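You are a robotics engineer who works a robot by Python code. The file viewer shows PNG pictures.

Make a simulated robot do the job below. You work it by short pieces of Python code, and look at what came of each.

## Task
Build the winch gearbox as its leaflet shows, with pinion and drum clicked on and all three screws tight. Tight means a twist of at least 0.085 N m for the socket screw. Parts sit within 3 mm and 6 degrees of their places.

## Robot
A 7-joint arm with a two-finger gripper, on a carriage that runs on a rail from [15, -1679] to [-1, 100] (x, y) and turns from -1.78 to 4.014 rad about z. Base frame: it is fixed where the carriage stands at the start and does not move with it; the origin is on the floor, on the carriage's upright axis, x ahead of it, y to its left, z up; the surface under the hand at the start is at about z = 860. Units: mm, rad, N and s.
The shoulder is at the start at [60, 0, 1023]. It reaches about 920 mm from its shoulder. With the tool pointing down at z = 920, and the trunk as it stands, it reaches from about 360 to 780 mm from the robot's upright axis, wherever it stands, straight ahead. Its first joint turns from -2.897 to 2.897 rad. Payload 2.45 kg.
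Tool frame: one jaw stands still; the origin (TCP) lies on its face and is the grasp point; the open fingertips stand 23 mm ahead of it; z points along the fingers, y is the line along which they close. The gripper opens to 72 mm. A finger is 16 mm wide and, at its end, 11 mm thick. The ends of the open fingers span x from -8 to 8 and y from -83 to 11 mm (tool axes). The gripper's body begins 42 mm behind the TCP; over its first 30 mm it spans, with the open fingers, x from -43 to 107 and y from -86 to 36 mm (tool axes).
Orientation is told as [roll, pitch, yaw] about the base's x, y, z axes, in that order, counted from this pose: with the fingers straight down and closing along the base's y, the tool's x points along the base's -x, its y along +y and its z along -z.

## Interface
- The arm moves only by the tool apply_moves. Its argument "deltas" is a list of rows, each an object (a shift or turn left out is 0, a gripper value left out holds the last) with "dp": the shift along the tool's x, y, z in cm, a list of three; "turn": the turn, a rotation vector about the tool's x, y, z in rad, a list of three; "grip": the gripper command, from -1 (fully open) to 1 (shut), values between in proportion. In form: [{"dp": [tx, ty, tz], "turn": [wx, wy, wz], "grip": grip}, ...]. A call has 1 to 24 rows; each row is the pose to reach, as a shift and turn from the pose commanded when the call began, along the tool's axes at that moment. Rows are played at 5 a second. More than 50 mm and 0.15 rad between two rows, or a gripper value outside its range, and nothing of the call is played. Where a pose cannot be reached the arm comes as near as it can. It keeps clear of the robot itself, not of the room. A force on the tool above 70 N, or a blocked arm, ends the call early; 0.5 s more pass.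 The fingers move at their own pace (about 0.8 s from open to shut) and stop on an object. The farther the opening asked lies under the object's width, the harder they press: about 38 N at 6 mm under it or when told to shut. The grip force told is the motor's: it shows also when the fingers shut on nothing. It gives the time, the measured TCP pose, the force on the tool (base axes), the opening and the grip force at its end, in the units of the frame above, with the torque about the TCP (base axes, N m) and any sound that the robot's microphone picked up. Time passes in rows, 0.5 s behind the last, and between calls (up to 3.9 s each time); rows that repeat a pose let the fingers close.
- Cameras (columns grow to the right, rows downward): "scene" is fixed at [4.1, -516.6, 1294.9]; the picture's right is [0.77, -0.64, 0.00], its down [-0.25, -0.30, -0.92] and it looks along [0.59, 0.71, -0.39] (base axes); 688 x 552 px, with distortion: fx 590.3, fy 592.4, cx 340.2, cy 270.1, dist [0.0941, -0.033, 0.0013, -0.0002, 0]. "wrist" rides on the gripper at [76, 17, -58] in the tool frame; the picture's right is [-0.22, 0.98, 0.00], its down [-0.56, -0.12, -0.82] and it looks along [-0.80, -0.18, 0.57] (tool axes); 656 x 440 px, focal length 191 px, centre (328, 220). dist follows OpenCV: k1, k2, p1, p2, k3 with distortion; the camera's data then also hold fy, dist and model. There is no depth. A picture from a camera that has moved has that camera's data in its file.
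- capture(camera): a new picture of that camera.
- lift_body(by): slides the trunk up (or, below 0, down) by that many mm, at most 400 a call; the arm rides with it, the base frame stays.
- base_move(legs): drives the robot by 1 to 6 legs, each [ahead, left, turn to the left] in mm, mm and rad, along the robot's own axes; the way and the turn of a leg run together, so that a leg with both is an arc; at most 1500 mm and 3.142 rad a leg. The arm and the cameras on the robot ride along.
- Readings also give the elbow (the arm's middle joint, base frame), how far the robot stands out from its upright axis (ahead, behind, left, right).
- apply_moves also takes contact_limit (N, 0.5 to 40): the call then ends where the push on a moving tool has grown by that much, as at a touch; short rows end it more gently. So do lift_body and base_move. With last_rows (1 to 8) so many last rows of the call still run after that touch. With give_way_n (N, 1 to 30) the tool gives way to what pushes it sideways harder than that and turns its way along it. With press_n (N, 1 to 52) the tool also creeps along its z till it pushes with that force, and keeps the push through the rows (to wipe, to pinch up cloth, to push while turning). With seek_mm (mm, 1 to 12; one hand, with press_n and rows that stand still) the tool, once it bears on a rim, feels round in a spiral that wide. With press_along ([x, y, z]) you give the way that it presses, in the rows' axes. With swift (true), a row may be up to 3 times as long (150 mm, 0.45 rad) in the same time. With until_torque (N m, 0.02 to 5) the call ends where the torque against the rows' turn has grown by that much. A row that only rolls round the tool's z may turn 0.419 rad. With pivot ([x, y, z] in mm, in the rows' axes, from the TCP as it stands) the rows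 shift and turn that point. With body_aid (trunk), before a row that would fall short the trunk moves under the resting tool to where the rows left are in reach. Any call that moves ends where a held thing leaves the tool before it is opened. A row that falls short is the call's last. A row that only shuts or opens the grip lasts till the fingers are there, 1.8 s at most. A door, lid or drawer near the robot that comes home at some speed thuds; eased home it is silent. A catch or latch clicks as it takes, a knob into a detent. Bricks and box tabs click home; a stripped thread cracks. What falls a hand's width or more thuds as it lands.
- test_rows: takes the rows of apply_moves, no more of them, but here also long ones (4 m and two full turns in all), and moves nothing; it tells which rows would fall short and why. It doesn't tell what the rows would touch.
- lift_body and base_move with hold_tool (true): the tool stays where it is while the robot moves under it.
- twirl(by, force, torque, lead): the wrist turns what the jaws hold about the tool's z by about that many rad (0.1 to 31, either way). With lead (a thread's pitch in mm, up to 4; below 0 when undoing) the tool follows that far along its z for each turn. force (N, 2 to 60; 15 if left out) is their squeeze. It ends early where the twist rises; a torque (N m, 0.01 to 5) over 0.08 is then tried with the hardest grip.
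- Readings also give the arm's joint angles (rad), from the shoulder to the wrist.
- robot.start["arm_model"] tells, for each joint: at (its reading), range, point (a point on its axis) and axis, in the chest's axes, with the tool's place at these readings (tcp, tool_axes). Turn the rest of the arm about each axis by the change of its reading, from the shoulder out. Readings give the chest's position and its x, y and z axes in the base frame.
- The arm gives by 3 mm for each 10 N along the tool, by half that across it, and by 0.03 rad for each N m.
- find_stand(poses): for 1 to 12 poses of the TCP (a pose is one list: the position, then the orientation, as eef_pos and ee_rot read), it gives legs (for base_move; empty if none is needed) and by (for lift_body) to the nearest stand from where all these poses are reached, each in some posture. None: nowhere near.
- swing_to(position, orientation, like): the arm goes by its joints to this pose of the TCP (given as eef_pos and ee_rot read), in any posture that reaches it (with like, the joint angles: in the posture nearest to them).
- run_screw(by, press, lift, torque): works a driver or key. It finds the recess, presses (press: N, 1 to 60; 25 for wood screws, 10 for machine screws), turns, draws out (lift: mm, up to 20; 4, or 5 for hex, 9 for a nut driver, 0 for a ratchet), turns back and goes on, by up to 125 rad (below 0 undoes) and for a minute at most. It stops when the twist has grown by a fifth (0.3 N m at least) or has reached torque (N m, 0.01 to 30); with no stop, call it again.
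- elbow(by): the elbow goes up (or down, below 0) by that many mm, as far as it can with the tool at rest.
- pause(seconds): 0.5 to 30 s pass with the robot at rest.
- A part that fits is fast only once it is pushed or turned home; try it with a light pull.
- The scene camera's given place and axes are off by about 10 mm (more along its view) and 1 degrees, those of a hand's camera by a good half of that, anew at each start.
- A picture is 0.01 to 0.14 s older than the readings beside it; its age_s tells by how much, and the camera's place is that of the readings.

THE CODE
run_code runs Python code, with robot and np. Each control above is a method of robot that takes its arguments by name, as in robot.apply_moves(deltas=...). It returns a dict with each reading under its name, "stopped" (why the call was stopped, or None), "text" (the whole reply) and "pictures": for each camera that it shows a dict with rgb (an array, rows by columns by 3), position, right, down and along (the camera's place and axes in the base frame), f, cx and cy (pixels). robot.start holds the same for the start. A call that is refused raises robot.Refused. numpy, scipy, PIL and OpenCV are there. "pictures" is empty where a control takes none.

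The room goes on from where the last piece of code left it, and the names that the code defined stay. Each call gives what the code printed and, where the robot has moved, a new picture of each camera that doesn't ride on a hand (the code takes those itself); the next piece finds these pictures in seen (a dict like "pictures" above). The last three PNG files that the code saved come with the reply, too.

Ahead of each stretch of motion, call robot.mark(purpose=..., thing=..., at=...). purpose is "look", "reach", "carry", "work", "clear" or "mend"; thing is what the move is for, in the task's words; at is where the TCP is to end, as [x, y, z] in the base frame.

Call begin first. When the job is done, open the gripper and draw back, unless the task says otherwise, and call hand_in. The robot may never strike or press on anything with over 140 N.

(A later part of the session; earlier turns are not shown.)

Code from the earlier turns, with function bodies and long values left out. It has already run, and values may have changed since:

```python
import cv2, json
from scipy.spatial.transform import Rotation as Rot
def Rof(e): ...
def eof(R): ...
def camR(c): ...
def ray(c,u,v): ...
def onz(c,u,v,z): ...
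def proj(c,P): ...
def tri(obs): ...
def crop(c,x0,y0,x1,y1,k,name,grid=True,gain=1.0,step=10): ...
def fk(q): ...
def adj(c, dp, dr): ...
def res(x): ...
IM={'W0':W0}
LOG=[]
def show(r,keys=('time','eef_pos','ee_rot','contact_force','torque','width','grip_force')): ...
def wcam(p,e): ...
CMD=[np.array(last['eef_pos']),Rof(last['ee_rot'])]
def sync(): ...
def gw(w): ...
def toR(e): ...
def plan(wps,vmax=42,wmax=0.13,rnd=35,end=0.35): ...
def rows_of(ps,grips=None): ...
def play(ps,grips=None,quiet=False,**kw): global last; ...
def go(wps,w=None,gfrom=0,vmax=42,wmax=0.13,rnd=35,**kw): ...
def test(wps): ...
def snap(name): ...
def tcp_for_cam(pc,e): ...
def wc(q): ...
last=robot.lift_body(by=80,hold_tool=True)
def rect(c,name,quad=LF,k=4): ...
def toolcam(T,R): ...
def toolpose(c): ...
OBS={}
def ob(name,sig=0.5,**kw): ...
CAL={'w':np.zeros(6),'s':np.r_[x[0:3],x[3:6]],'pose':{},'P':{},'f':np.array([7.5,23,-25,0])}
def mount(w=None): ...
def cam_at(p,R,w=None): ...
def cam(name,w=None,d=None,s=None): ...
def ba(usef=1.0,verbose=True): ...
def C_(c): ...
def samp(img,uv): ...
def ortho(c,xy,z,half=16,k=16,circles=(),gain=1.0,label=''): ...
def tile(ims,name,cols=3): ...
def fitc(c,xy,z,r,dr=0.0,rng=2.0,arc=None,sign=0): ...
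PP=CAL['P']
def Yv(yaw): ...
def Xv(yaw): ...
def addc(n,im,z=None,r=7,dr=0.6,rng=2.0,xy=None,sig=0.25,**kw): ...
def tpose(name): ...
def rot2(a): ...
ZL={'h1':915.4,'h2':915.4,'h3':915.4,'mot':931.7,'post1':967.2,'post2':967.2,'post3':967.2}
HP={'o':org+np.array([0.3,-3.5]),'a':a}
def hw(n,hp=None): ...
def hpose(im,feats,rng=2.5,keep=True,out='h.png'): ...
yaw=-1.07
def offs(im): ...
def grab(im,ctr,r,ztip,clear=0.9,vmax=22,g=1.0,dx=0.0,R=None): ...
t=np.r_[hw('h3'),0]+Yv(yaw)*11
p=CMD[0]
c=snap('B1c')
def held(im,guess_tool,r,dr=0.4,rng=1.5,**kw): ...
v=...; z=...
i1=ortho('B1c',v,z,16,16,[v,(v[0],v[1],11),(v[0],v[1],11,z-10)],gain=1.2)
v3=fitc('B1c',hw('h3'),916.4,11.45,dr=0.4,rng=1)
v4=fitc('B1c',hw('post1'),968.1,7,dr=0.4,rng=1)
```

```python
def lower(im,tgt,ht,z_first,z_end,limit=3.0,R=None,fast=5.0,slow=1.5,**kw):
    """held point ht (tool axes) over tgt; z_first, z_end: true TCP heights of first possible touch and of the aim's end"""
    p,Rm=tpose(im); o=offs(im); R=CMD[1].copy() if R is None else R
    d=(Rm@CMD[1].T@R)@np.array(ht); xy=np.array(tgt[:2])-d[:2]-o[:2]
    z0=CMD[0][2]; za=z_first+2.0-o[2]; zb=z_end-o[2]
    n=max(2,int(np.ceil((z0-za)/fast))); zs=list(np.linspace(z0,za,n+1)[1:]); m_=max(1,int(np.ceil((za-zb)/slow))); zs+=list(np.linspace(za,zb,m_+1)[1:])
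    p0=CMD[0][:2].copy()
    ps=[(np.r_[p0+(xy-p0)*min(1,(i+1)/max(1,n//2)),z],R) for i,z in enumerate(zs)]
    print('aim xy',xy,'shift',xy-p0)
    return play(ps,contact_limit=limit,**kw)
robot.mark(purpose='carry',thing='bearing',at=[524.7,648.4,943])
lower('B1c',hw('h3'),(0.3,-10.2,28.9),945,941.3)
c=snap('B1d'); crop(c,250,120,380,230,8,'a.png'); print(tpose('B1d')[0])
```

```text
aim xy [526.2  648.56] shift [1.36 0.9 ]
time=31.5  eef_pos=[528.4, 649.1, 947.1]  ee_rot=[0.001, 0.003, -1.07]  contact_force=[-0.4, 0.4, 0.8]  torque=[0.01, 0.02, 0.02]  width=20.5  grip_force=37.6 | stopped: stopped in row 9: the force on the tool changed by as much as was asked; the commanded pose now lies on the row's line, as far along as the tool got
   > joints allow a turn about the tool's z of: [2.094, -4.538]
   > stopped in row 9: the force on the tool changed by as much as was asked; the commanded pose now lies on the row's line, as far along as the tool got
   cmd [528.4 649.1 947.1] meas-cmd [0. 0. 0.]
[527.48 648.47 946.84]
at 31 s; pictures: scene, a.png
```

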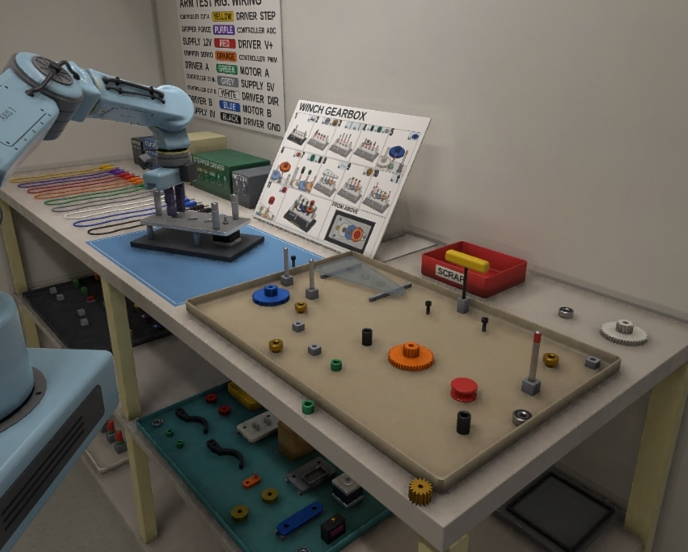

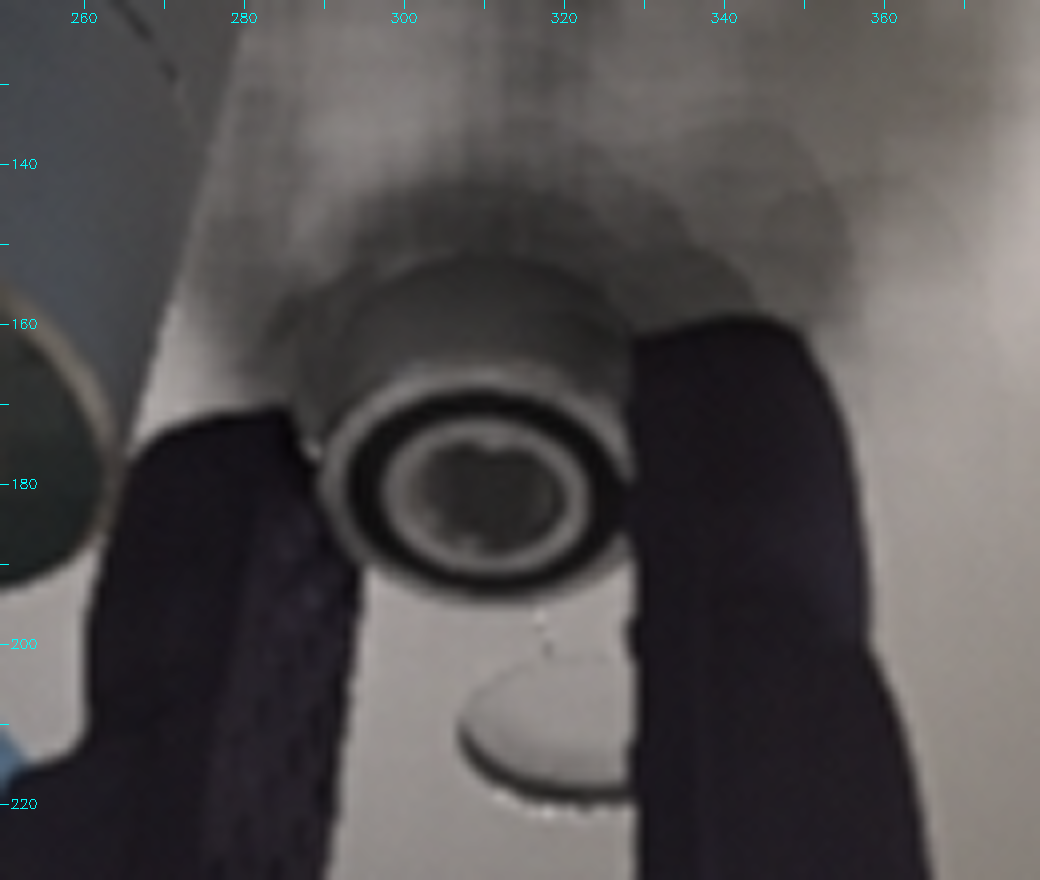

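```python
im='B1d'; p,R=tpose(im)
ht,v,z=held(im,(0,-10.6,18.9),8.8,sign=1)
hp=hpose(im,['post1',('h2',916.4,11.45,{'arc':(-0.7,1.2)})],keep=False,rng=3)
print('pocket',hw('h3',hp),'bearing',v)
tile([ortho(im,hw('h3',hp),916.4+hp['dz'],20,20,[(*hw('h3',hp),11.45),(v[0],v[1],11,z-10)],gain=2.0)],'a.png')
crop(IM[im],0,0,656,440,2,'b.png',step=20)
print(last['joint angles'],IM['B1c']['q'])
def fkb(r):
    T=fk(r['joint angles']); A=np.array(r['chest axes']).T; return np.array(r['chest position'])+A@T[:3,3]
for cp,cR,r in LOG: print(cp,np.array(r['eef_pos'])-cp,fkb(r)-cp)
```

```text
held B1d tool [  0.14 -10.21  18.9 ] r 8.85
housing [534.73 606.23] a 2.0792 dz -0.75 change [ 0.44 -2.17] 0.0094 res [-0.07  0.15  0.07 -0.15]
pocket [515.26 641.17] bearing [518.46 643.72   8.85]
[-0.29, 1.309, -0.902, 0.798, 0.435, 1.574, 1.07] [-0.304, 1.262, -0.918, 0.82, 0.407, 1.616, 1.047]
[ 750.17  411.95 1060.83] [ 0.43 -0.45 -1.63] [ 0.4   1.21 -1.9 ]
[ 640.  530. 1035.] [-0.1 -1.4  0.7] [ 2.1  -1.04  0.23]
[ 535.  632. 1015.] [-0.7 -0.3  0.1] [ 0.88  1.5  -0.44]
[ 589.3   567.91 1003.  ] [1.2  0.49 1.6 ] [-1.1   1.48  0.66]
[587.93 567.46 946.  ] [ 0.17 -0.26  0.6 ] [-0.11 -0.19 -0.04]
[586.74 566.39 946.  ] [1.56 0.71 0.9 ] [-0.21  0.17  0.59]
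[551.71 540.37 946.  ] [2.69 1.73 1.5 ] [2.68 0.78 1.35]
[549.21 518.37 946.  ] [-0.61  7.33  0.6 ] [-1.63  6.5   1.54]
[ 551.48  523.69 1008.3 ] [-0.58  0.21 -0.5 ] [-0.45  1.02 -0.28]
[560.07 376.   918.  ] [ 1.13  0.5  -0.4 ] [-0.5   1.38 -1.2 ]
[557.85 374.87 890.27] [-0.55 -0.27 -0.17] [-0.02  0.9   0.54]
[524.85 647.66 976.  ] [-1.55 -0.26 -0.5 ] [-1.92  0.04  0.29]
[528.4 649.1 947.1] [0. 0. 0.] [-1.64  0.3  -0.9 ]
at 31 s; pictures: h.png, a.png, b.png
```

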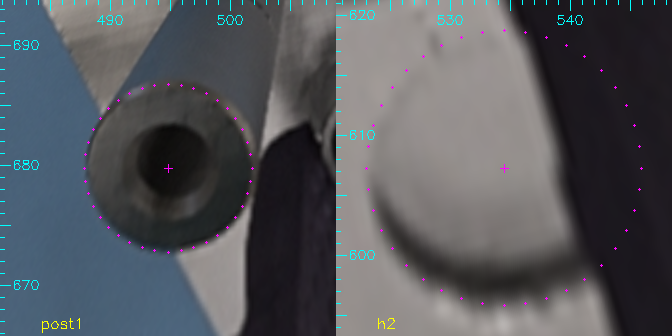

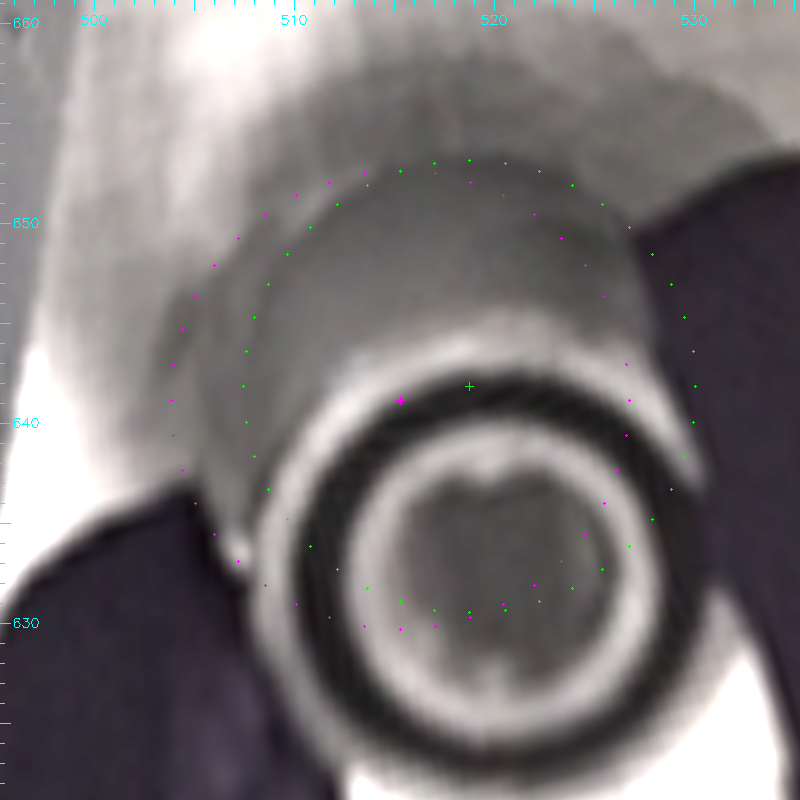

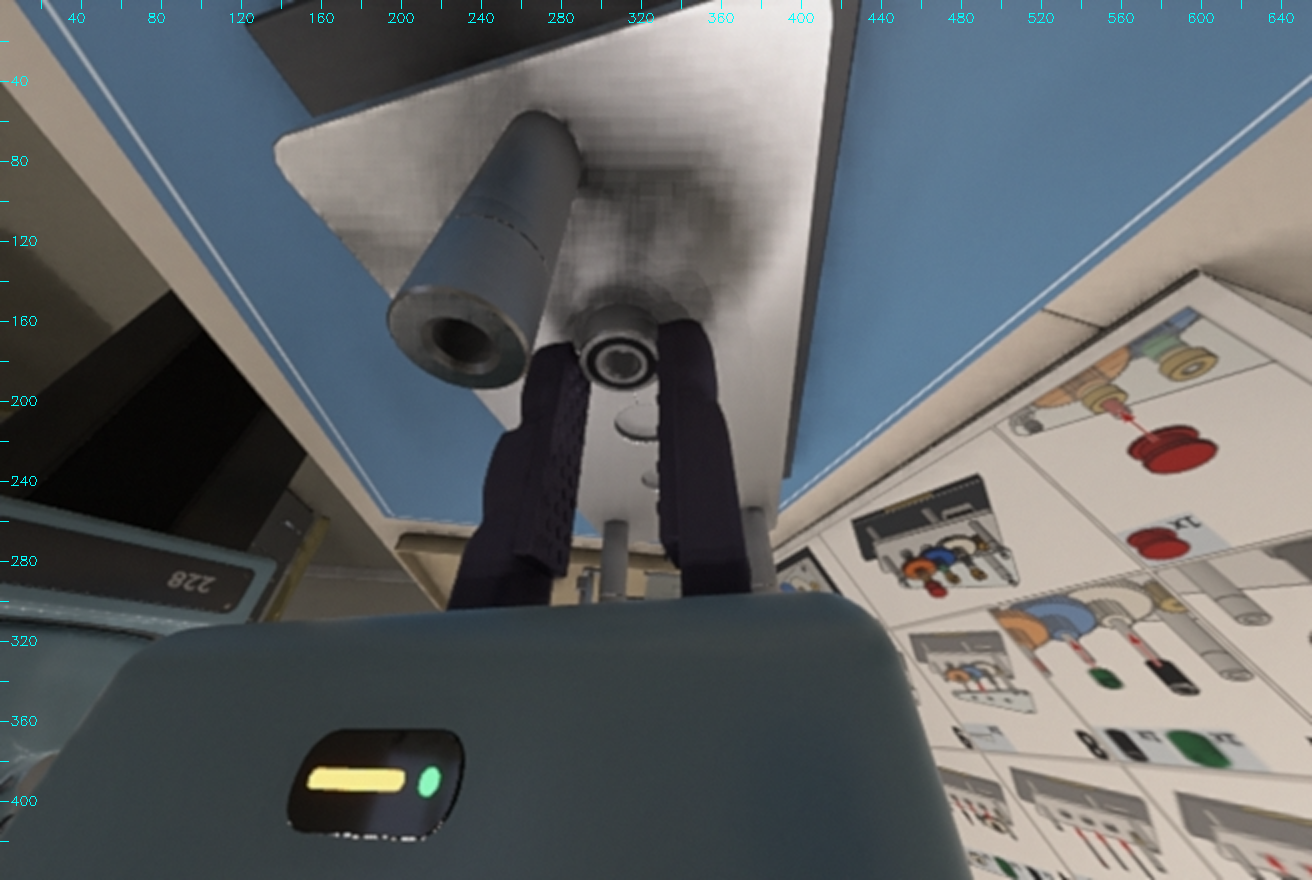

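```python
R=CMD[1].copy(); T=CMD[0]+[-2.9,-0.7,0.3]
play([(T,R),(T,R)])
c=snap('B1e'); a1=crop(c,270,130,350,210,8,None,gain=1.6)
play([(CMD[0],CMD[1])]*5,press_n=6)
c=snap('B1f'); a2=crop(c,270,130,350,210,8,None,gain=1.6); tile([a1,a2],'a.png')
```

```text
time=32.0  eef_pos=[523.0, 648.2, 945.9]  ee_rot=[0.003, 0.003, -1.07]  contact_force=[-0.6, 0.0, -0.4]  torque=[0.01, -0.02, 0.0]  width=20.5  grip_force=37.6 | stopped: None
   > joints allow a turn about the tool's z of: [2.269, -4.538]
   cmd [525.5 648.4 947.4] meas-cmd [-2.5 -0.2 -1.5]
time=33.2  eef_pos=[524.1, 646.9, 942.8]  ee_rot=[0.003, 0.001, -1.07]  contact_force=[2.8, -0.6, 6.5]  torque=[-0.03, 0.06, 0.03]  width=20.5  grip_force=38.1 | stopped: None
   > mean force: [1.24, -0.5, 2.12]
   > joints allow a turn about the tool's z of: [2.269, -4.538]
   cmd [524.1 646.9 942.8] meas-cmd [0. 0. 0.]
at 33 s; pictures: scene, a.png
```

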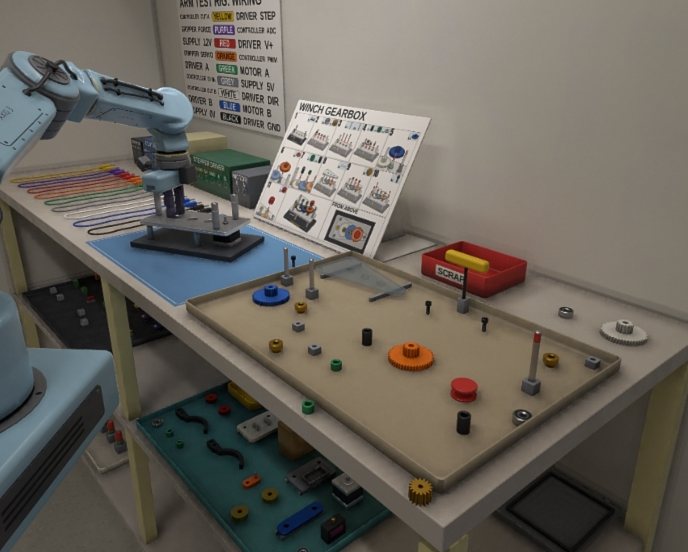

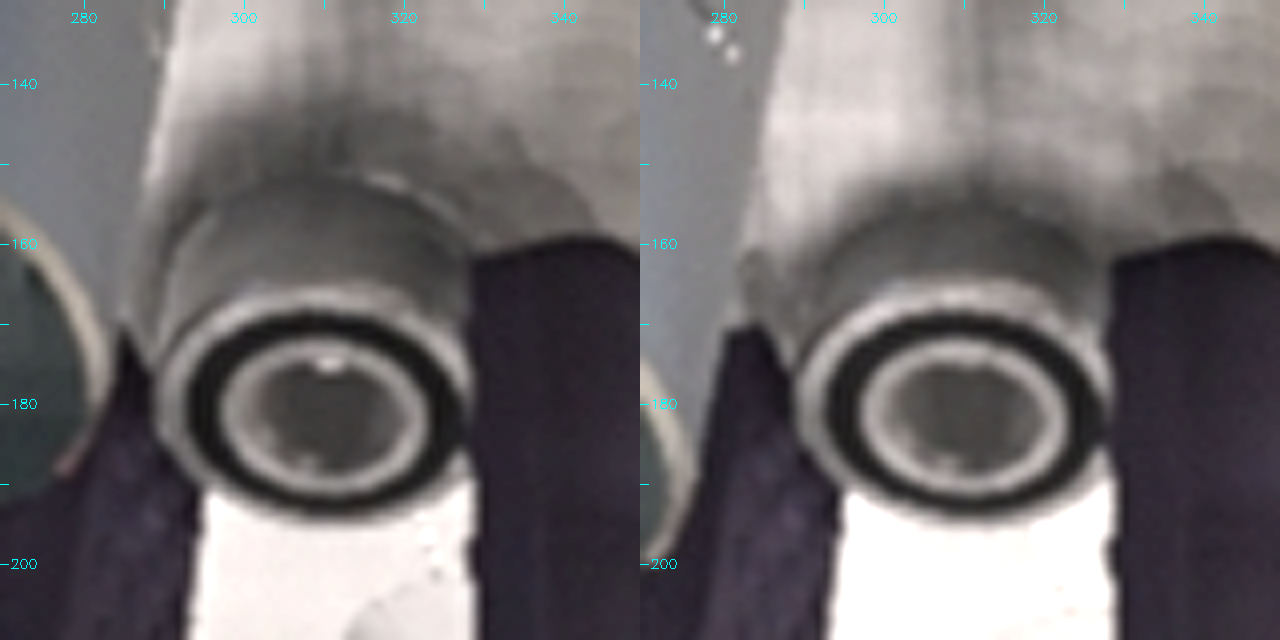

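```python
def release(w,up,side=1.6,dz0=1.0,n_open=2,vmax=30):
    R=CMD[1].copy(); p=CMD[0].copy(); a=p+R[:,1]*side*0.5+[0,0,dz0]; b=p+R[:,1]*side+[0,0,dz0]
    ps=[(a,R)]+[(b,R)]*(n_open-1)
    old=CMD[0].copy(); CMD[0]=b; ps2=plan([(b+[0,0,up],R)],vmax=vmax); CMD[0]=old
    return play(ps+ps2,[gw(w)]*len(ps+ps2))
robot.mark(purpose='clear',thing='bearing',at=[525,648,1005])
release(30,62,side=2.0)
c=snap('B1g'); 
v=fitc('B1g',hw('h3'),924,8.8,rng=2,sign=1); print(v)
hp=hpose('B1g',['post1',('h3',924,8.8,{'sign':1})],keep=False)
yaw=-1.57; b3=PP['b3'].copy(); T=b3+Yv(yaw)*12.5; T[2]=925
robot.mark(purpose='reach',thing='bearing',at=[T[0],T[1],894])
go([([535,560,1015],None),([T[0]-5,T[1]+40,1005],[0,0,yaw]),(T,None)],w=31,vmax=47)
cs=[snap('B3a') for i in range(5)]
for c in cs: print(c['position'],cv2.phaseCorrelate(cs[0]['rgb'][40:150,240:400].mean(2),c['rgb'][40:150,240:400].mean(2))[0])
crop(c,0,0,656,440,2,'a.png',step=20)
```

```text
time=34.9  eef_pos=[524.8, 649.3, 1001.9]  ee_rot=[0.003, 0.001, -1.07]  contact_force=[0.8, 0.0, 0.5]  torque=[-0.03, 0.0, -0.01]  width=29.5  grip_force=0.1 | stopped: None
   > joints allow a turn about the tool's z of: [2.269, -4.538]
   cmd [ 525.85  647.86 1005.81] meas-cmd [-1.05  1.44 -3.91]
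[514.92 642.39   8.8 ]
housing [533.98 606.9 ] a 2.0648 dz -0.30 change [-0.31 -1.51] -0.0050 res [-0.07  0.12  0.07 -0.12]
time=39.7  eef_pos=[543.8, -197.1, 923.2]  ee_rot=[0.003, -0.001, -1.568]  contact_force=[-0.7, 0.5, 0.0]  torque=[0.02, 0.01, 0.0]  width=30.3  grip_force=0.1 | stopped: None
   > joints allow a turn about the tool's z of: [3.84, -4.189]
   cmd [ 546.64 -199.47  925.  ] meas-cmd [-2.84  2.37 -1.8 ]
[ 560.4 -121.9  981.7] (0.0, 0.0)
[ 560.4 -121.9  981.7] (-0.04412019291322622, 0.018309998756073753)
[ 560.4 -121.9  981.7] (-0.02869800278222101, -0.007665805690450611)
[ 560.4 -121.9  981.7] (-0.017700753483808285, -0.02744996635652086)
[ 560.4 -121.9  981.7] (-0.004264554211928839, 0.013078270180535867)
at 40 s; pictures: scene, h.png, a.png
```

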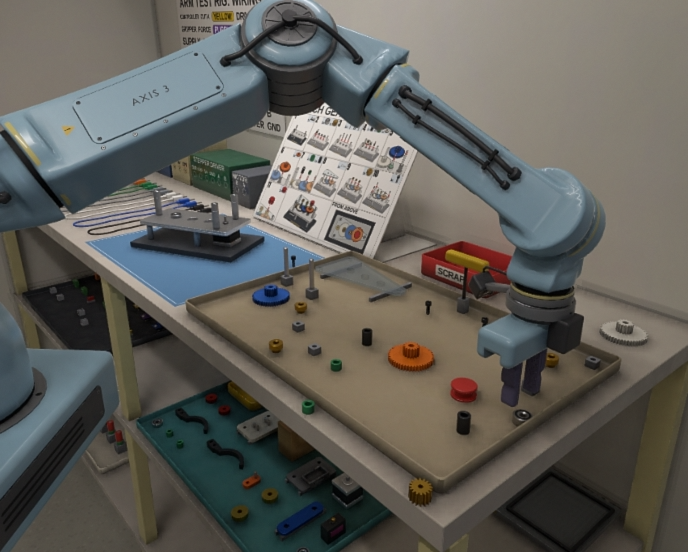

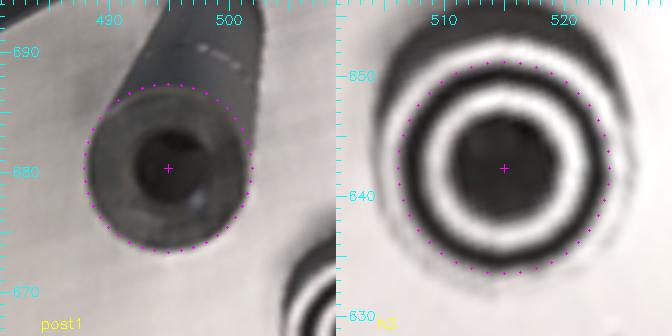

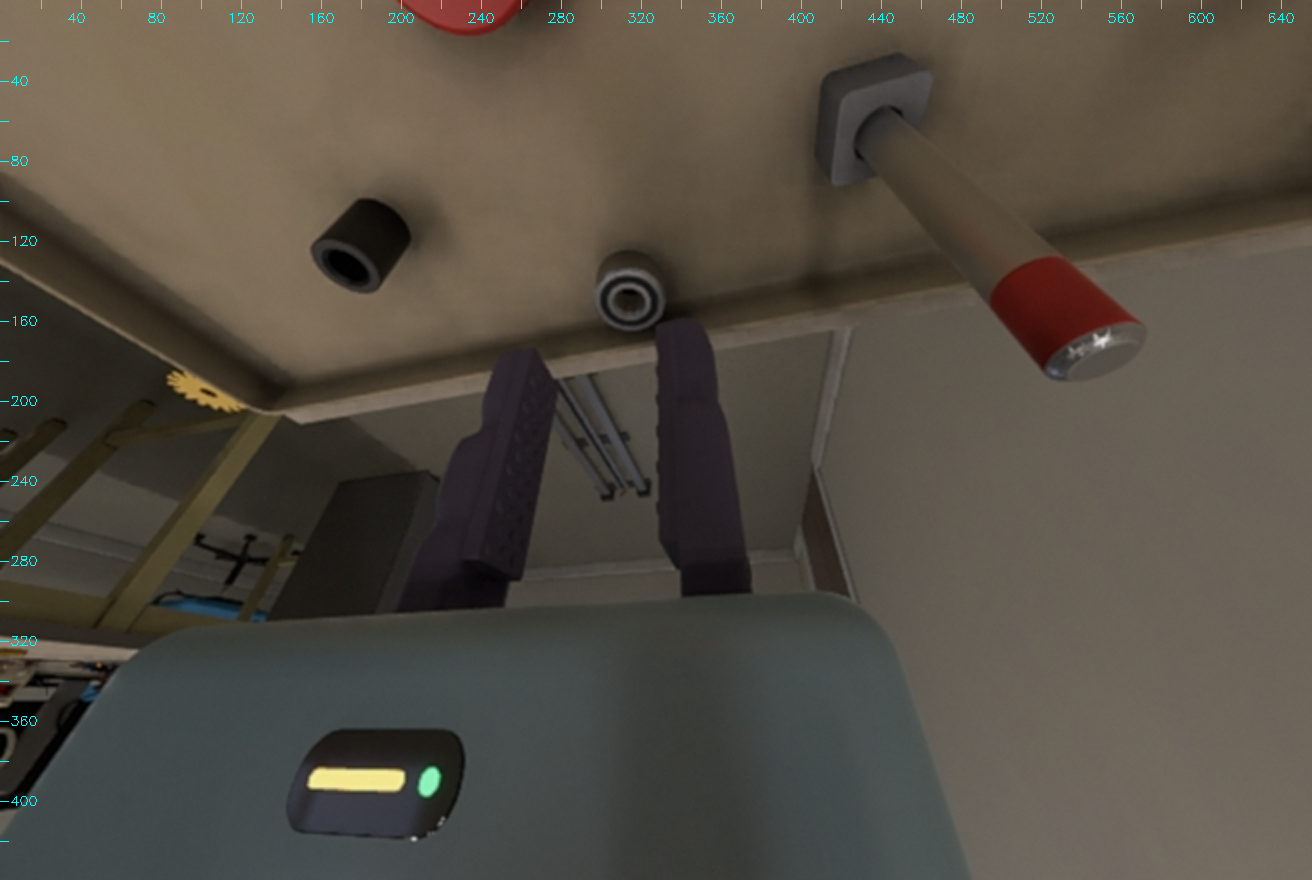

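```python
c2=robot.capture(camera='wrist')['pictures']['wrist']; c=IM['B3a']
print(c2['position'],c['position'],cv2.phaseCorrelate(c['rgb'][40:150,240:400].mean(2),c2['rgb'][40:150,240:400].mean(2))[0],fkb(last))
im='B3a'; cc=cam(im)
v=fitc(im,onz(cc,315,149.5,875.6),875.6,8.8,dr=0.4,rng=1.5,sign=1); print('b3',v)
i1=ortho(im,v,875.6,16,12,[v,(v[0],v[1],11,865.6)],gain=1.8)
OBS[('b3',im)]=(*proj(cc,np.r_[v[:2],875.6])[0],0.25)
i2=addc('ls',im,r=4,dr=0.6,rng=1,xy=onz(cc,547,175,PP['ls'][2])[:2]); i3=addc('k2',im,r=7,dr=1,rng=1,xy=onz(cc,173,133,PP['k2'][2])[:2])
ob('pin',0.6,S=(420.2,485.7),B3a=(104,195.5))
tile([i1,i2,i3],'a.png'); ba()
for n in ('b3','ls','k2','pin','b2','drum','post2','b1'): print(n,PP[n],CAL['sd'][n])
```

```text
[ 560.4 -121.9  981.7] [ 560.4 -121.9  981.7] (-0.021704417438044743, 0.01403229684643037) [ 544.76 -197.22  925.11]
b3 [ 534.24 -199.43    8.71]
ls B3a [ 594.77 -167.2     3.95]
k2 B3a [ 470.87 -166.96    7.22]
cost 51.49901677510328 n 160
w [-1.41  2.78 11.17] [2.13 5.17 3.65] sd [0.12 0.3  0.34] [1.47 1.27 1.01] T [ 65.92  13.37 -53.87]
s [-1.58  7.27 17.36] [13.98 -2.23 -1.53] f [  7.42  22.98 -31.8    1.14]
B1a rms 0.04 [-0.35  0.17 -0.45  0.08  0.07 -0.07] []
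B3a rms 0.10 [ 0.01  0.04  0.07  0.07 -0.17  0.17] []
H1 rms 0.27 [ 0.42 -0.29  0.72 -0.02 -0.1   0.26] []
H2 rms 0.21 [ 0.04  0.34  0.04 -0.01 -0.19  0.  ] []
H3 rms 0.14 [-0.67 -0.12 -0.66 -0.17  0.16  0.09] []
H4 rms 0.11 [ 0.09  0.16 -0.33  0.35 -0.09  0.05] []
H7 rms 0.21 [ 0.56 -0.21  0.11 -0.1  -0.2   0.48] []
LA rms 0.21 [-0.35  0.12 -0.13  0.11  0.19 -0.08] []
W0 rms 0.39 [-0.08  0.31  0.2   0.08  0.35 -0.2 ] []
W1 rms 0.66 [ 0.19 -0.45  0.43 -0.25 -0.56 -0.89] [('rTR', [0.1, 2.9])]
S rms 0.38  []
F rms 0.39  []
[[-0.14 -0.33  0.27  0.01  0.31 -0.37  0.55  0.74 -0.08 -0.27]
 [ 0.02 -0.74  0.75 -0.03 -0.   -0.47 -0.02  0.43  0.4  -0.24]]
b3 [ 534.14 -199.73  875.12] [0.53 0.67 0.99]
ls [ 596.44 -168.73  946.78] [0.77 0.66 0.79]
k2 [ 470.48 -167.06  886.34] [0.61 0.54 0.83]
pin [ 362.34 -203.12  874.12] [1.05 0.75 0.94]
b2 [823.74 -80.23 873.26] [3.44 1.6  2.29]
drum [ 525.61 -122.57  879.95] [1.01 0.83 1.35]
post2 [581.19 562.4  968.18] [0.45 0.41 0.62]
b1 [547.92 369.33 870.99] [0.36 0.57 0.66]
at 40 s; pictures: a.png
```

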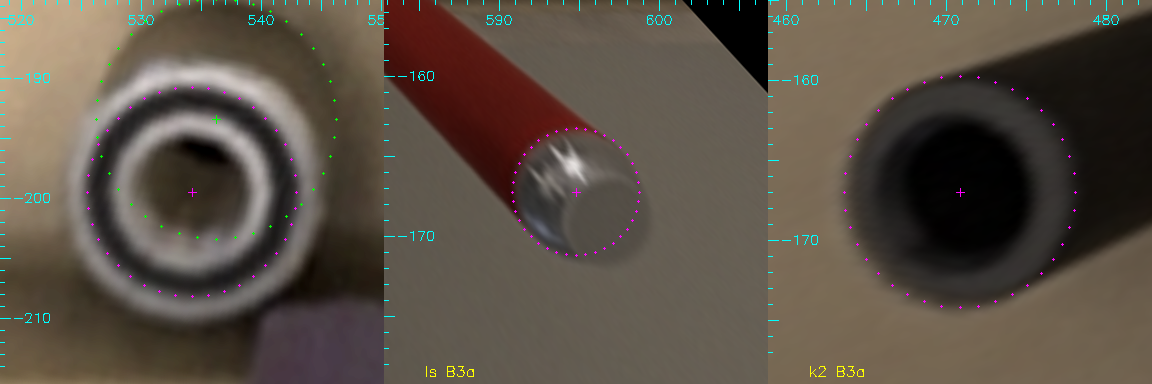

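```python
HP.update(o=np.array([534.1,607.2]),a=2.065)
grab('B3a',PP['b3'],11,870.3,clear=1.5)
assert 19<last['width']<23
snap('B3b'); ht,v,z=held('B3b',(0,-10.3,tpose('B3b')[0][2]-875.1),8.8,sign=1); print(offs('B3a'),offs('B3b'))
def resync(im):  # the commanded pose is, on average, where the free hand stands
    p,R=tpose(im); CMD[0]=p.copy(); CMD[1]=Rot.from_matrix([R,CMD[1]]).mean().as_matrix()
resync('B3b')
yaw=-1.07; t=np.r_[hw('h1'),0]-Rof([0,0,yaw])@np.r_[ht[:2],0]; t[2]=951
robot.mark(purpose='carry',thing='bearing',at=[t[0],t[1],943])
p=CMD[0].copy()
go([([p[0]-4,p[1]+4,975],None),([p[0]-5,p[1]+90,1015],None),([t[0],t[1],1015],[0,0,yaw]),([t[0],t[1],975],None),(t,None)],vmax=47)
c=snap('B3c'); crop(c,0,0,656,440,2,'a.png',step=20)
hp=hpose('B3c',['h2',('h3',924,8.8,{'sign':1})],keep=False,rng=3.5); ht2,v,z=held('B3c',ht,8.8,sign=1); print(hw('h1',hp)-v[:2],offs('B3c'))
```

```text
time=41.2  eef_pos=[548.5, -201.6, 894.3]  ee_rot=[0.002, -0.002, -1.568]  contact_force=[0.2, -0.4, -0.5]  torque=[0.02, 0.01, -0.01]  width=20.6  grip_force=37.6 | stopped: None
   > mean force: [-0.16, 0.14, 0.04]
   > joints allow a turn about the tool's z of: [3.84, -4.189]
   cmd [ 548.31 -201.6   894.74] meas-cmd [ 0.19 -0.   -0.44]
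held B3b tool [ 2.21 -9.92 19.03] r 8.89
[-2.87  1.88 -1.44] [-1.05 -0.17 -0.61]
time=46.1  eef_pos=[563.6, 577.2, 946.3]  ee_rot=[-0.003, 0.003, -1.074]  contact_force=[-0.6, 0.0, -0.6]  torque=[-0.02, -0.03, -0.01]  width=20.6  grip_force=37.5 | stopped: None
   > joints allow a turn about the tool's z of: [2.443, -4.538]
   cmd [562.84 574.81 951.  ] meas-cmd [ 0.76  2.39 -4.7 ]
housing [534.3  609.55] a 2.0999 dz 3.44 change [0.2  2.35] 0.0349 res [-0.43  0.57  0.43 -0.57]
held B3c tool [ 2.11 -9.96 19.03] r 8.85
[1.36 1.22] [ 0.12  1.87 -4.29]
at 46 s; pictures: scene, a.png, h.png
```

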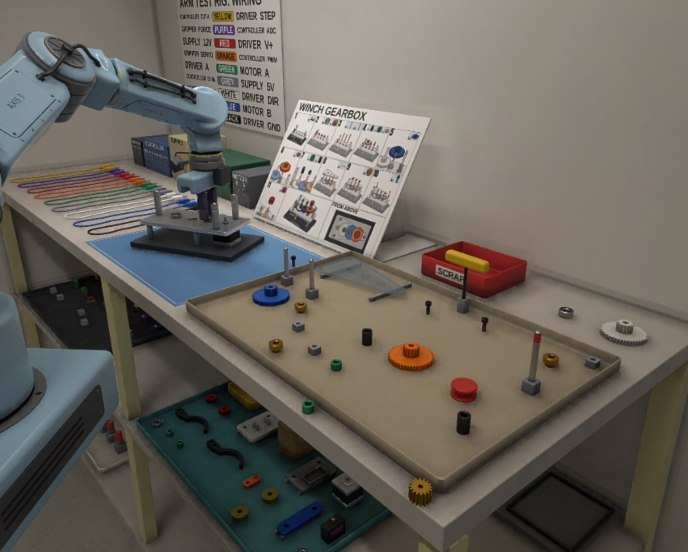

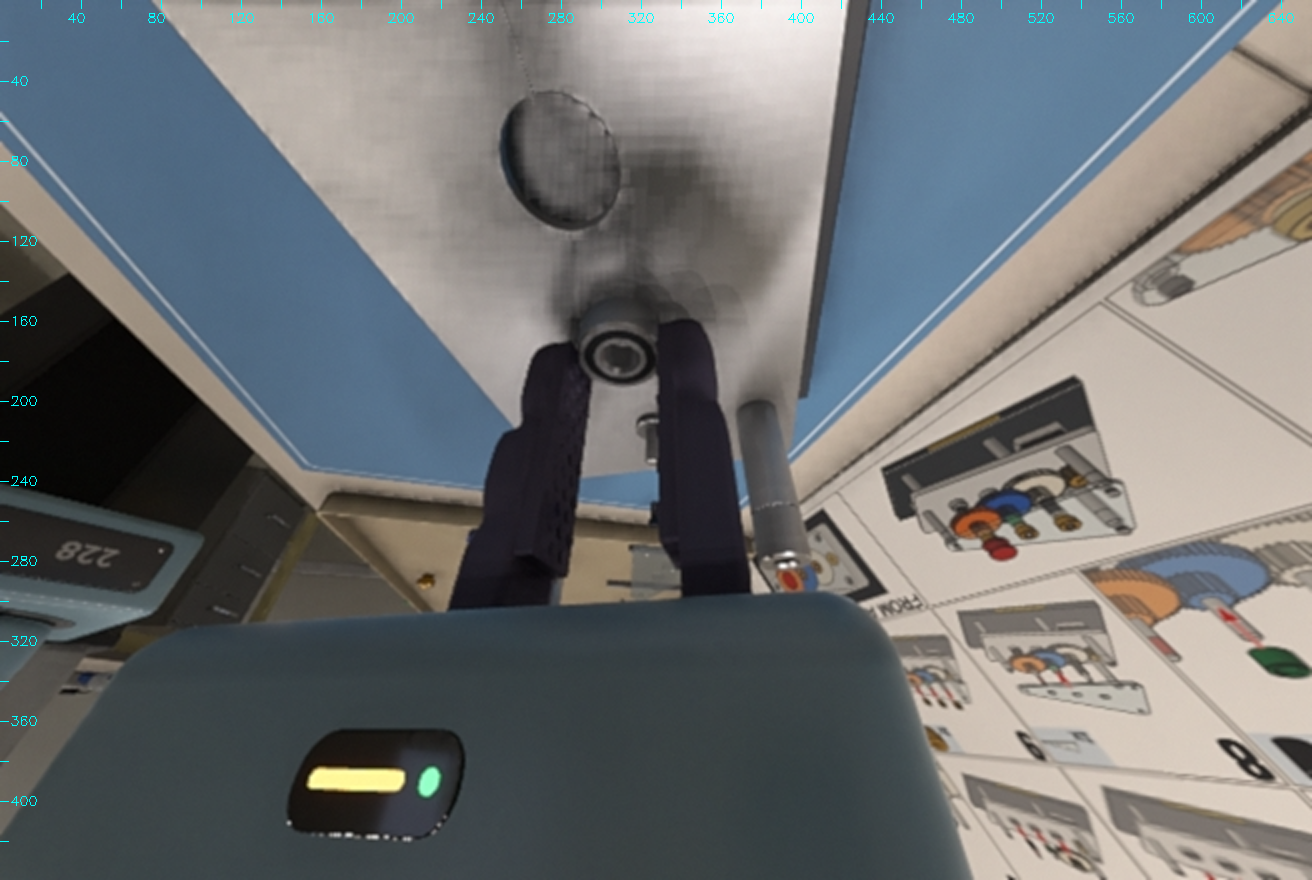

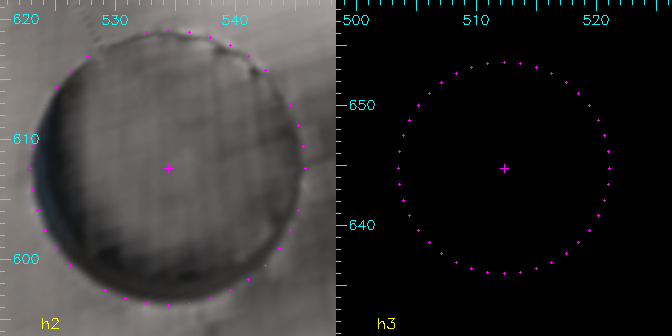

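```python
KF={'P':np.diag([4,4,4,3e-5,3e-5,3e-5])}
def skew(v): return np.array([[0,-v[2],v[1]],[v[2],0,-v[0]],[-v[1],v[0],0]])
def kf_move(d):
    F=np.eye(6);F[:3,3:]=-skew(d);KF['P']=F@KF['P']@F.T+np.diag([.02]*3+[1e-8]*3)
def kf_meas(r,sp=1.3,sr=0.0035):
    f=np.linalg.norm(r['contact_force']); sp=sp+(0.5*f if f>2 else 0); sr=sr+(0.0005*f if f>2 else 0)
    y=np.r_[np.array(r['eef_pos'])-CMD[0],Rot.from_matrix(Rof(r['ee_rot'])@CMD[1].T).as_rotvec()]
    P=KF['P'];K=P@np.linalg.inv(P+np.diag([sp**2]*3+[sr**2]*3));x=K@y;KF['P']=(np.eye(6)-K)@P
    CMD[0]=CMD[0]+x[:3];CMD[1]=Rot.from_rotvec(x[3:]).as_matrix()@CMD[1]
def kf_reset(ax=(0,1,2),s=30.):
    for a in ax: KF['P'][a,:]=0;KF['P'][:,a]=0;KF['P'][a,a]=s*s
def sync(rot=True):
    kf_reset(); 
    if rot: kf_reset((3,4,5),0.02); CMD[1]=Rof(last['ee_rot'])
    CMD[0]=np.array(last['eef_pos']); kf_meas(last)
def play(ps,grips=None,quiet=False,**kw):
    global last
    if grips is None: grips=[None]*len(ps)
    nch=int(np.ceil(len(ps)/24)); sz=int(np.ceil(len(ps)/nch)); allrows=None
    for i in range(0,len(ps),sz):
        part=ps[i:i+sz]; p0,R0_=CMD[0].copy(),CMD[1].copy()
        last=robot.apply_moves(deltas=rows_of(part,grips[i:i+sz]),**kw); m_=np.array(last['eef_pos'])
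        tgt=part[-1]
        if last['stopped']:
            pts_=[(p0,R0_)]+list(part); best=None
            for (a,Ra),(b,Rb) in zip(pts_[:-1],pts_[1:]):
                for s in np.linspace(0,1,21):
                    q=a+(b-a)*s; Rq=Ra@Rot.from_rotvec(s*Rot.from_matrix(Ra.T@Rb).as_rotvec()).as_matrix()
                    d=np.linalg.norm(q-m_)+100*Rot.from_matrix(Rq.T@Rof(last['ee_rot'])).magnitude()
                    if best is None or d<best[0]: best=(d,q,Rq)
            tgt=best[1:]
        kf_move(tgt[0]-p0); CMD[0],CMD[1]=tgt[0].copy(),tgt[1].copy(); want=CMD[0].copy()
        if last['stopped']: KF['P'][:3,:3]+=np.diag([.3,.3,2.])
        if 'press_n' in kw:
            CMD[0][2]=m_[2]-0.3*max(0,last['contact_force'][2]); kf_reset((2,),2.)
            if 'seek_mm' in kw: CMD[0][:2]=m_[:2]-0.2*np.array(last['contact_force'][:2]); kf_reset((0,1),1.5)
        elif 'give_way_n' in kw: sync()
        else: kf_meas(last)
        LOG.append((CMD[0].copy(),CMD[1].copy(),{k:v for k,v in last.items() if k!='pictures'}))
        if last['stopped']: break
    if not quiet: show(last); print('   aim',want,'meas-aim',np.array(last['eef_pos'])-want,'cmd',CMD[0],'rot mrad',eof(CMD[1])[:2]*1e3)
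    return last
def show(r,keys=('time','eef_pos','ee_rot','contact_force','torque','width','grip_force')):
    print('  '.join(f"{k}={r.get(k)}" for k in keys),'| stopped:',r['stopped'])
    std={'time','eef_pos','ee_rot','contact_force','torque','width','grip_force','joint angles','elbow','trunk travel left (down, up)','robot x, y, heading','stands out','chest position','chest axes',"joints allow a turn about the tool's z of"}
    for l in r['text'].split('\n'):
        if l.split(':')[0] not in std and l!=r['stopped']: print('   >',l)
# fold in what the last long move showed
p,Rm=tpose('B3c'); o=offs('B3c'); CMD[0]=CMD[0]+o*0.8; CMD[1]=Rot.from_rotvec([-0.0048,0,0]).as_matrix()@CMD[1]
KF['P']=np.diag([1.5,1.5,1.5,3e-6,9e-6,4e-6])
def V(yaw): return Rof([0,0,yaw])
hp=hpose('B3c',['h2'],keep=False,out=None); d=hw('h1',hp)-v[:2]; print(d)
T=CMD[0]+[d[0],d[1],0]
play([(T,V(yaw))]*2)
play([(CMD[0],CMD[1])]*5,press_n=6)
c=snap('B3d'); crop(c,260,120,360,220,8,'a.png',gain=1.6)
```

```text
housing [534.36 607.63] a 2.0650 dz 0.00 change [0.26 0.43] 0.0000 res [0. 0.]
[ 0.2  -1.38]
time=46.5  eef_pos=[565.3, 574.4, 947.3]  ee_rot=[-0.005, 0.003, -1.074]  contact_force=[-0.7, 0.1, -0.6]  torque=[0.03, 0.02, -0.01]  width=20.6  grip_force=38.1 | stopped: None
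   aim [563.13 574.92 947.56] meas-aim [ 2.17 -0.52 -0.26] cmd [564.16 574.67 947.44] rot mrad [-2.14  1.23]
time=47.7  eef_pos=[563.7, 575.3, 943.5]  ee_rot=[-0.005, 0.005, -1.074]  contact_force=[-2.2, 1.2, 6.2]  torque=[-0.04, 0.13, -0.04]  width=20.6  grip_force=37.8 | stopped: None
   > mean force: [-0.87, 0.54, 1.95]
   aim [564.16 574.67 947.44] meas-aim [-0.46  0.63 -3.94] cmd [564.16 574.67 941.64] rot mrad [-2.14  1.23]
at 48 s; pictures: scene, a.png
```

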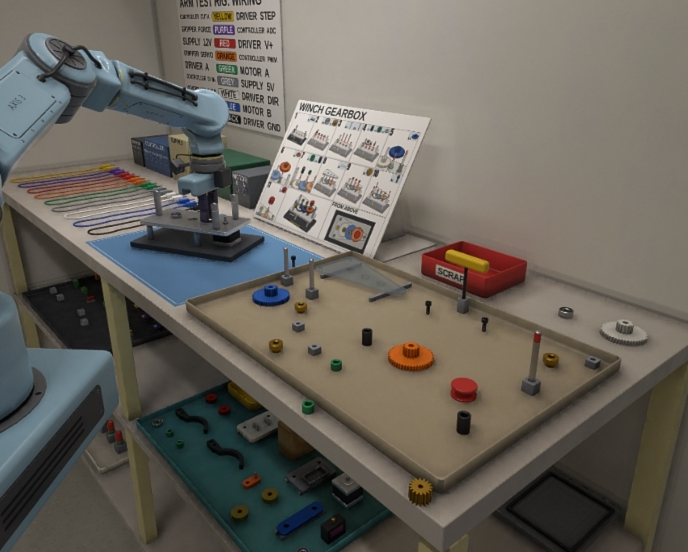

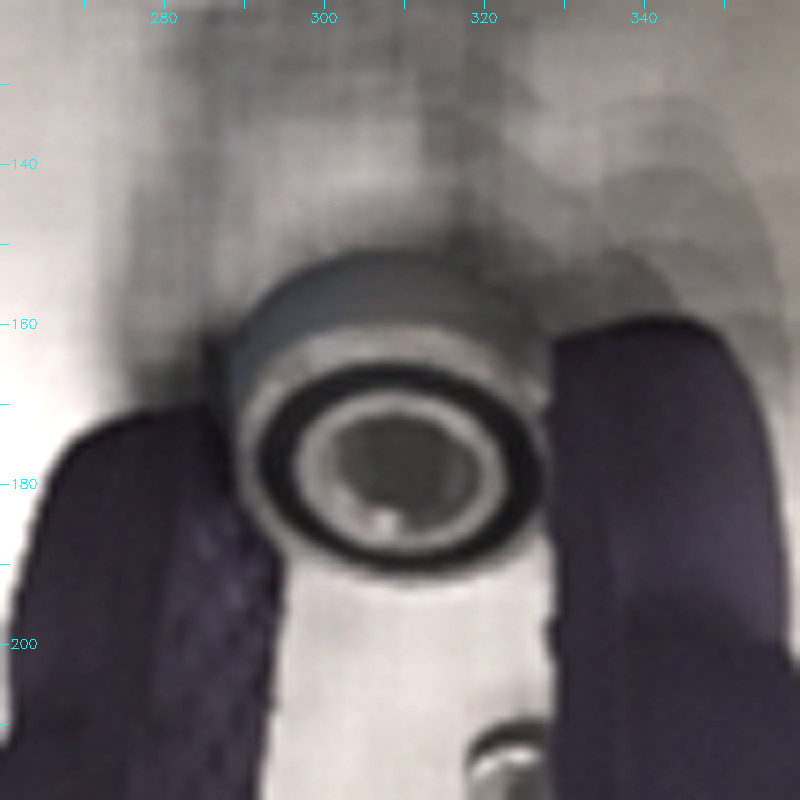

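```python
robot.mark(purpose='clear',thing='bearing',at=[565,575,1005])
release(30,63,side=1.2,dz0=2.5)
c=snap('B3e'); 
hp=hpose('B3e',[('h1',924,8.8,{'sign':1}),'h2','post3'],keep=False)
yaw=0.0; T=PP['pin']+Yv(yaw)*13; T[2]=925
robot.mark(purpose='reach',thing='pinion',at=[T[0],T[1],890])
test([([480,200,1015],[0,0,-0.5]),([T[0],T[1],990],[0,0,0]),([T[0],T[1],889],[0,0,0])])
go([([545,500,1015],V(-1.0)),([T[0]+8,T[1]+20,995],V(yaw)),([T[0],T[1],955],V(yaw)),(T,V(yaw))],w=32,vmax=47)
c=snap('Pa'); crop(c,0,0,656,440,2,'a.png',step=20)
tile([ortho('Pa',PP['pin'],874.1,30,15,[(*PP['pin'][:2],11.25),(*PP['pin'][:2],11.25,861)],gain=1.3)],'b.png')
```

```text
time=49.4  eef_pos=[566.3, 573.4, 1005.6]  ee_rot=[-0.003, 0.006, -1.074]  contact_force=[-0.1, -0.5, 0.1]  torque=[0.0, 0.01, -0.03]  width=29.5  grip_force=0.0 | stopped: None
   aim [ 565.21  575.25 1007.14] meas-aim [ 1.09 -1.85 -1.54] cmd [ 565.62  574.6  1006.05] rot mrad [-2.68  2.34]
housing [534.77 606.35] a 2.0575 dz -0.06 change [ 0.67 -0.85] -0.0075 res [-0.19 -0.09  0.11  0.02  0.08  0.07]
every row is in reach
time=53.8  eef_pos=[361.0, -189.9, 923.8]  ee_rot=[0.006, 0.001, -0.004]  contact_force=[-0.1, -0.2, 1.1]  torque=[0.01, -0.04, -0.03]  width=31.7  grip_force=0.0 | stopped: None
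   aim [ 362.34 -190.12  925.  ] meas-aim [-1.34  0.22 -1.2 ] cmd [ 361.4  -189.88  924.05] rot mrad [1.05 0.17]
at 54 s; pictures: scene, h.png, a.png, b.png
```

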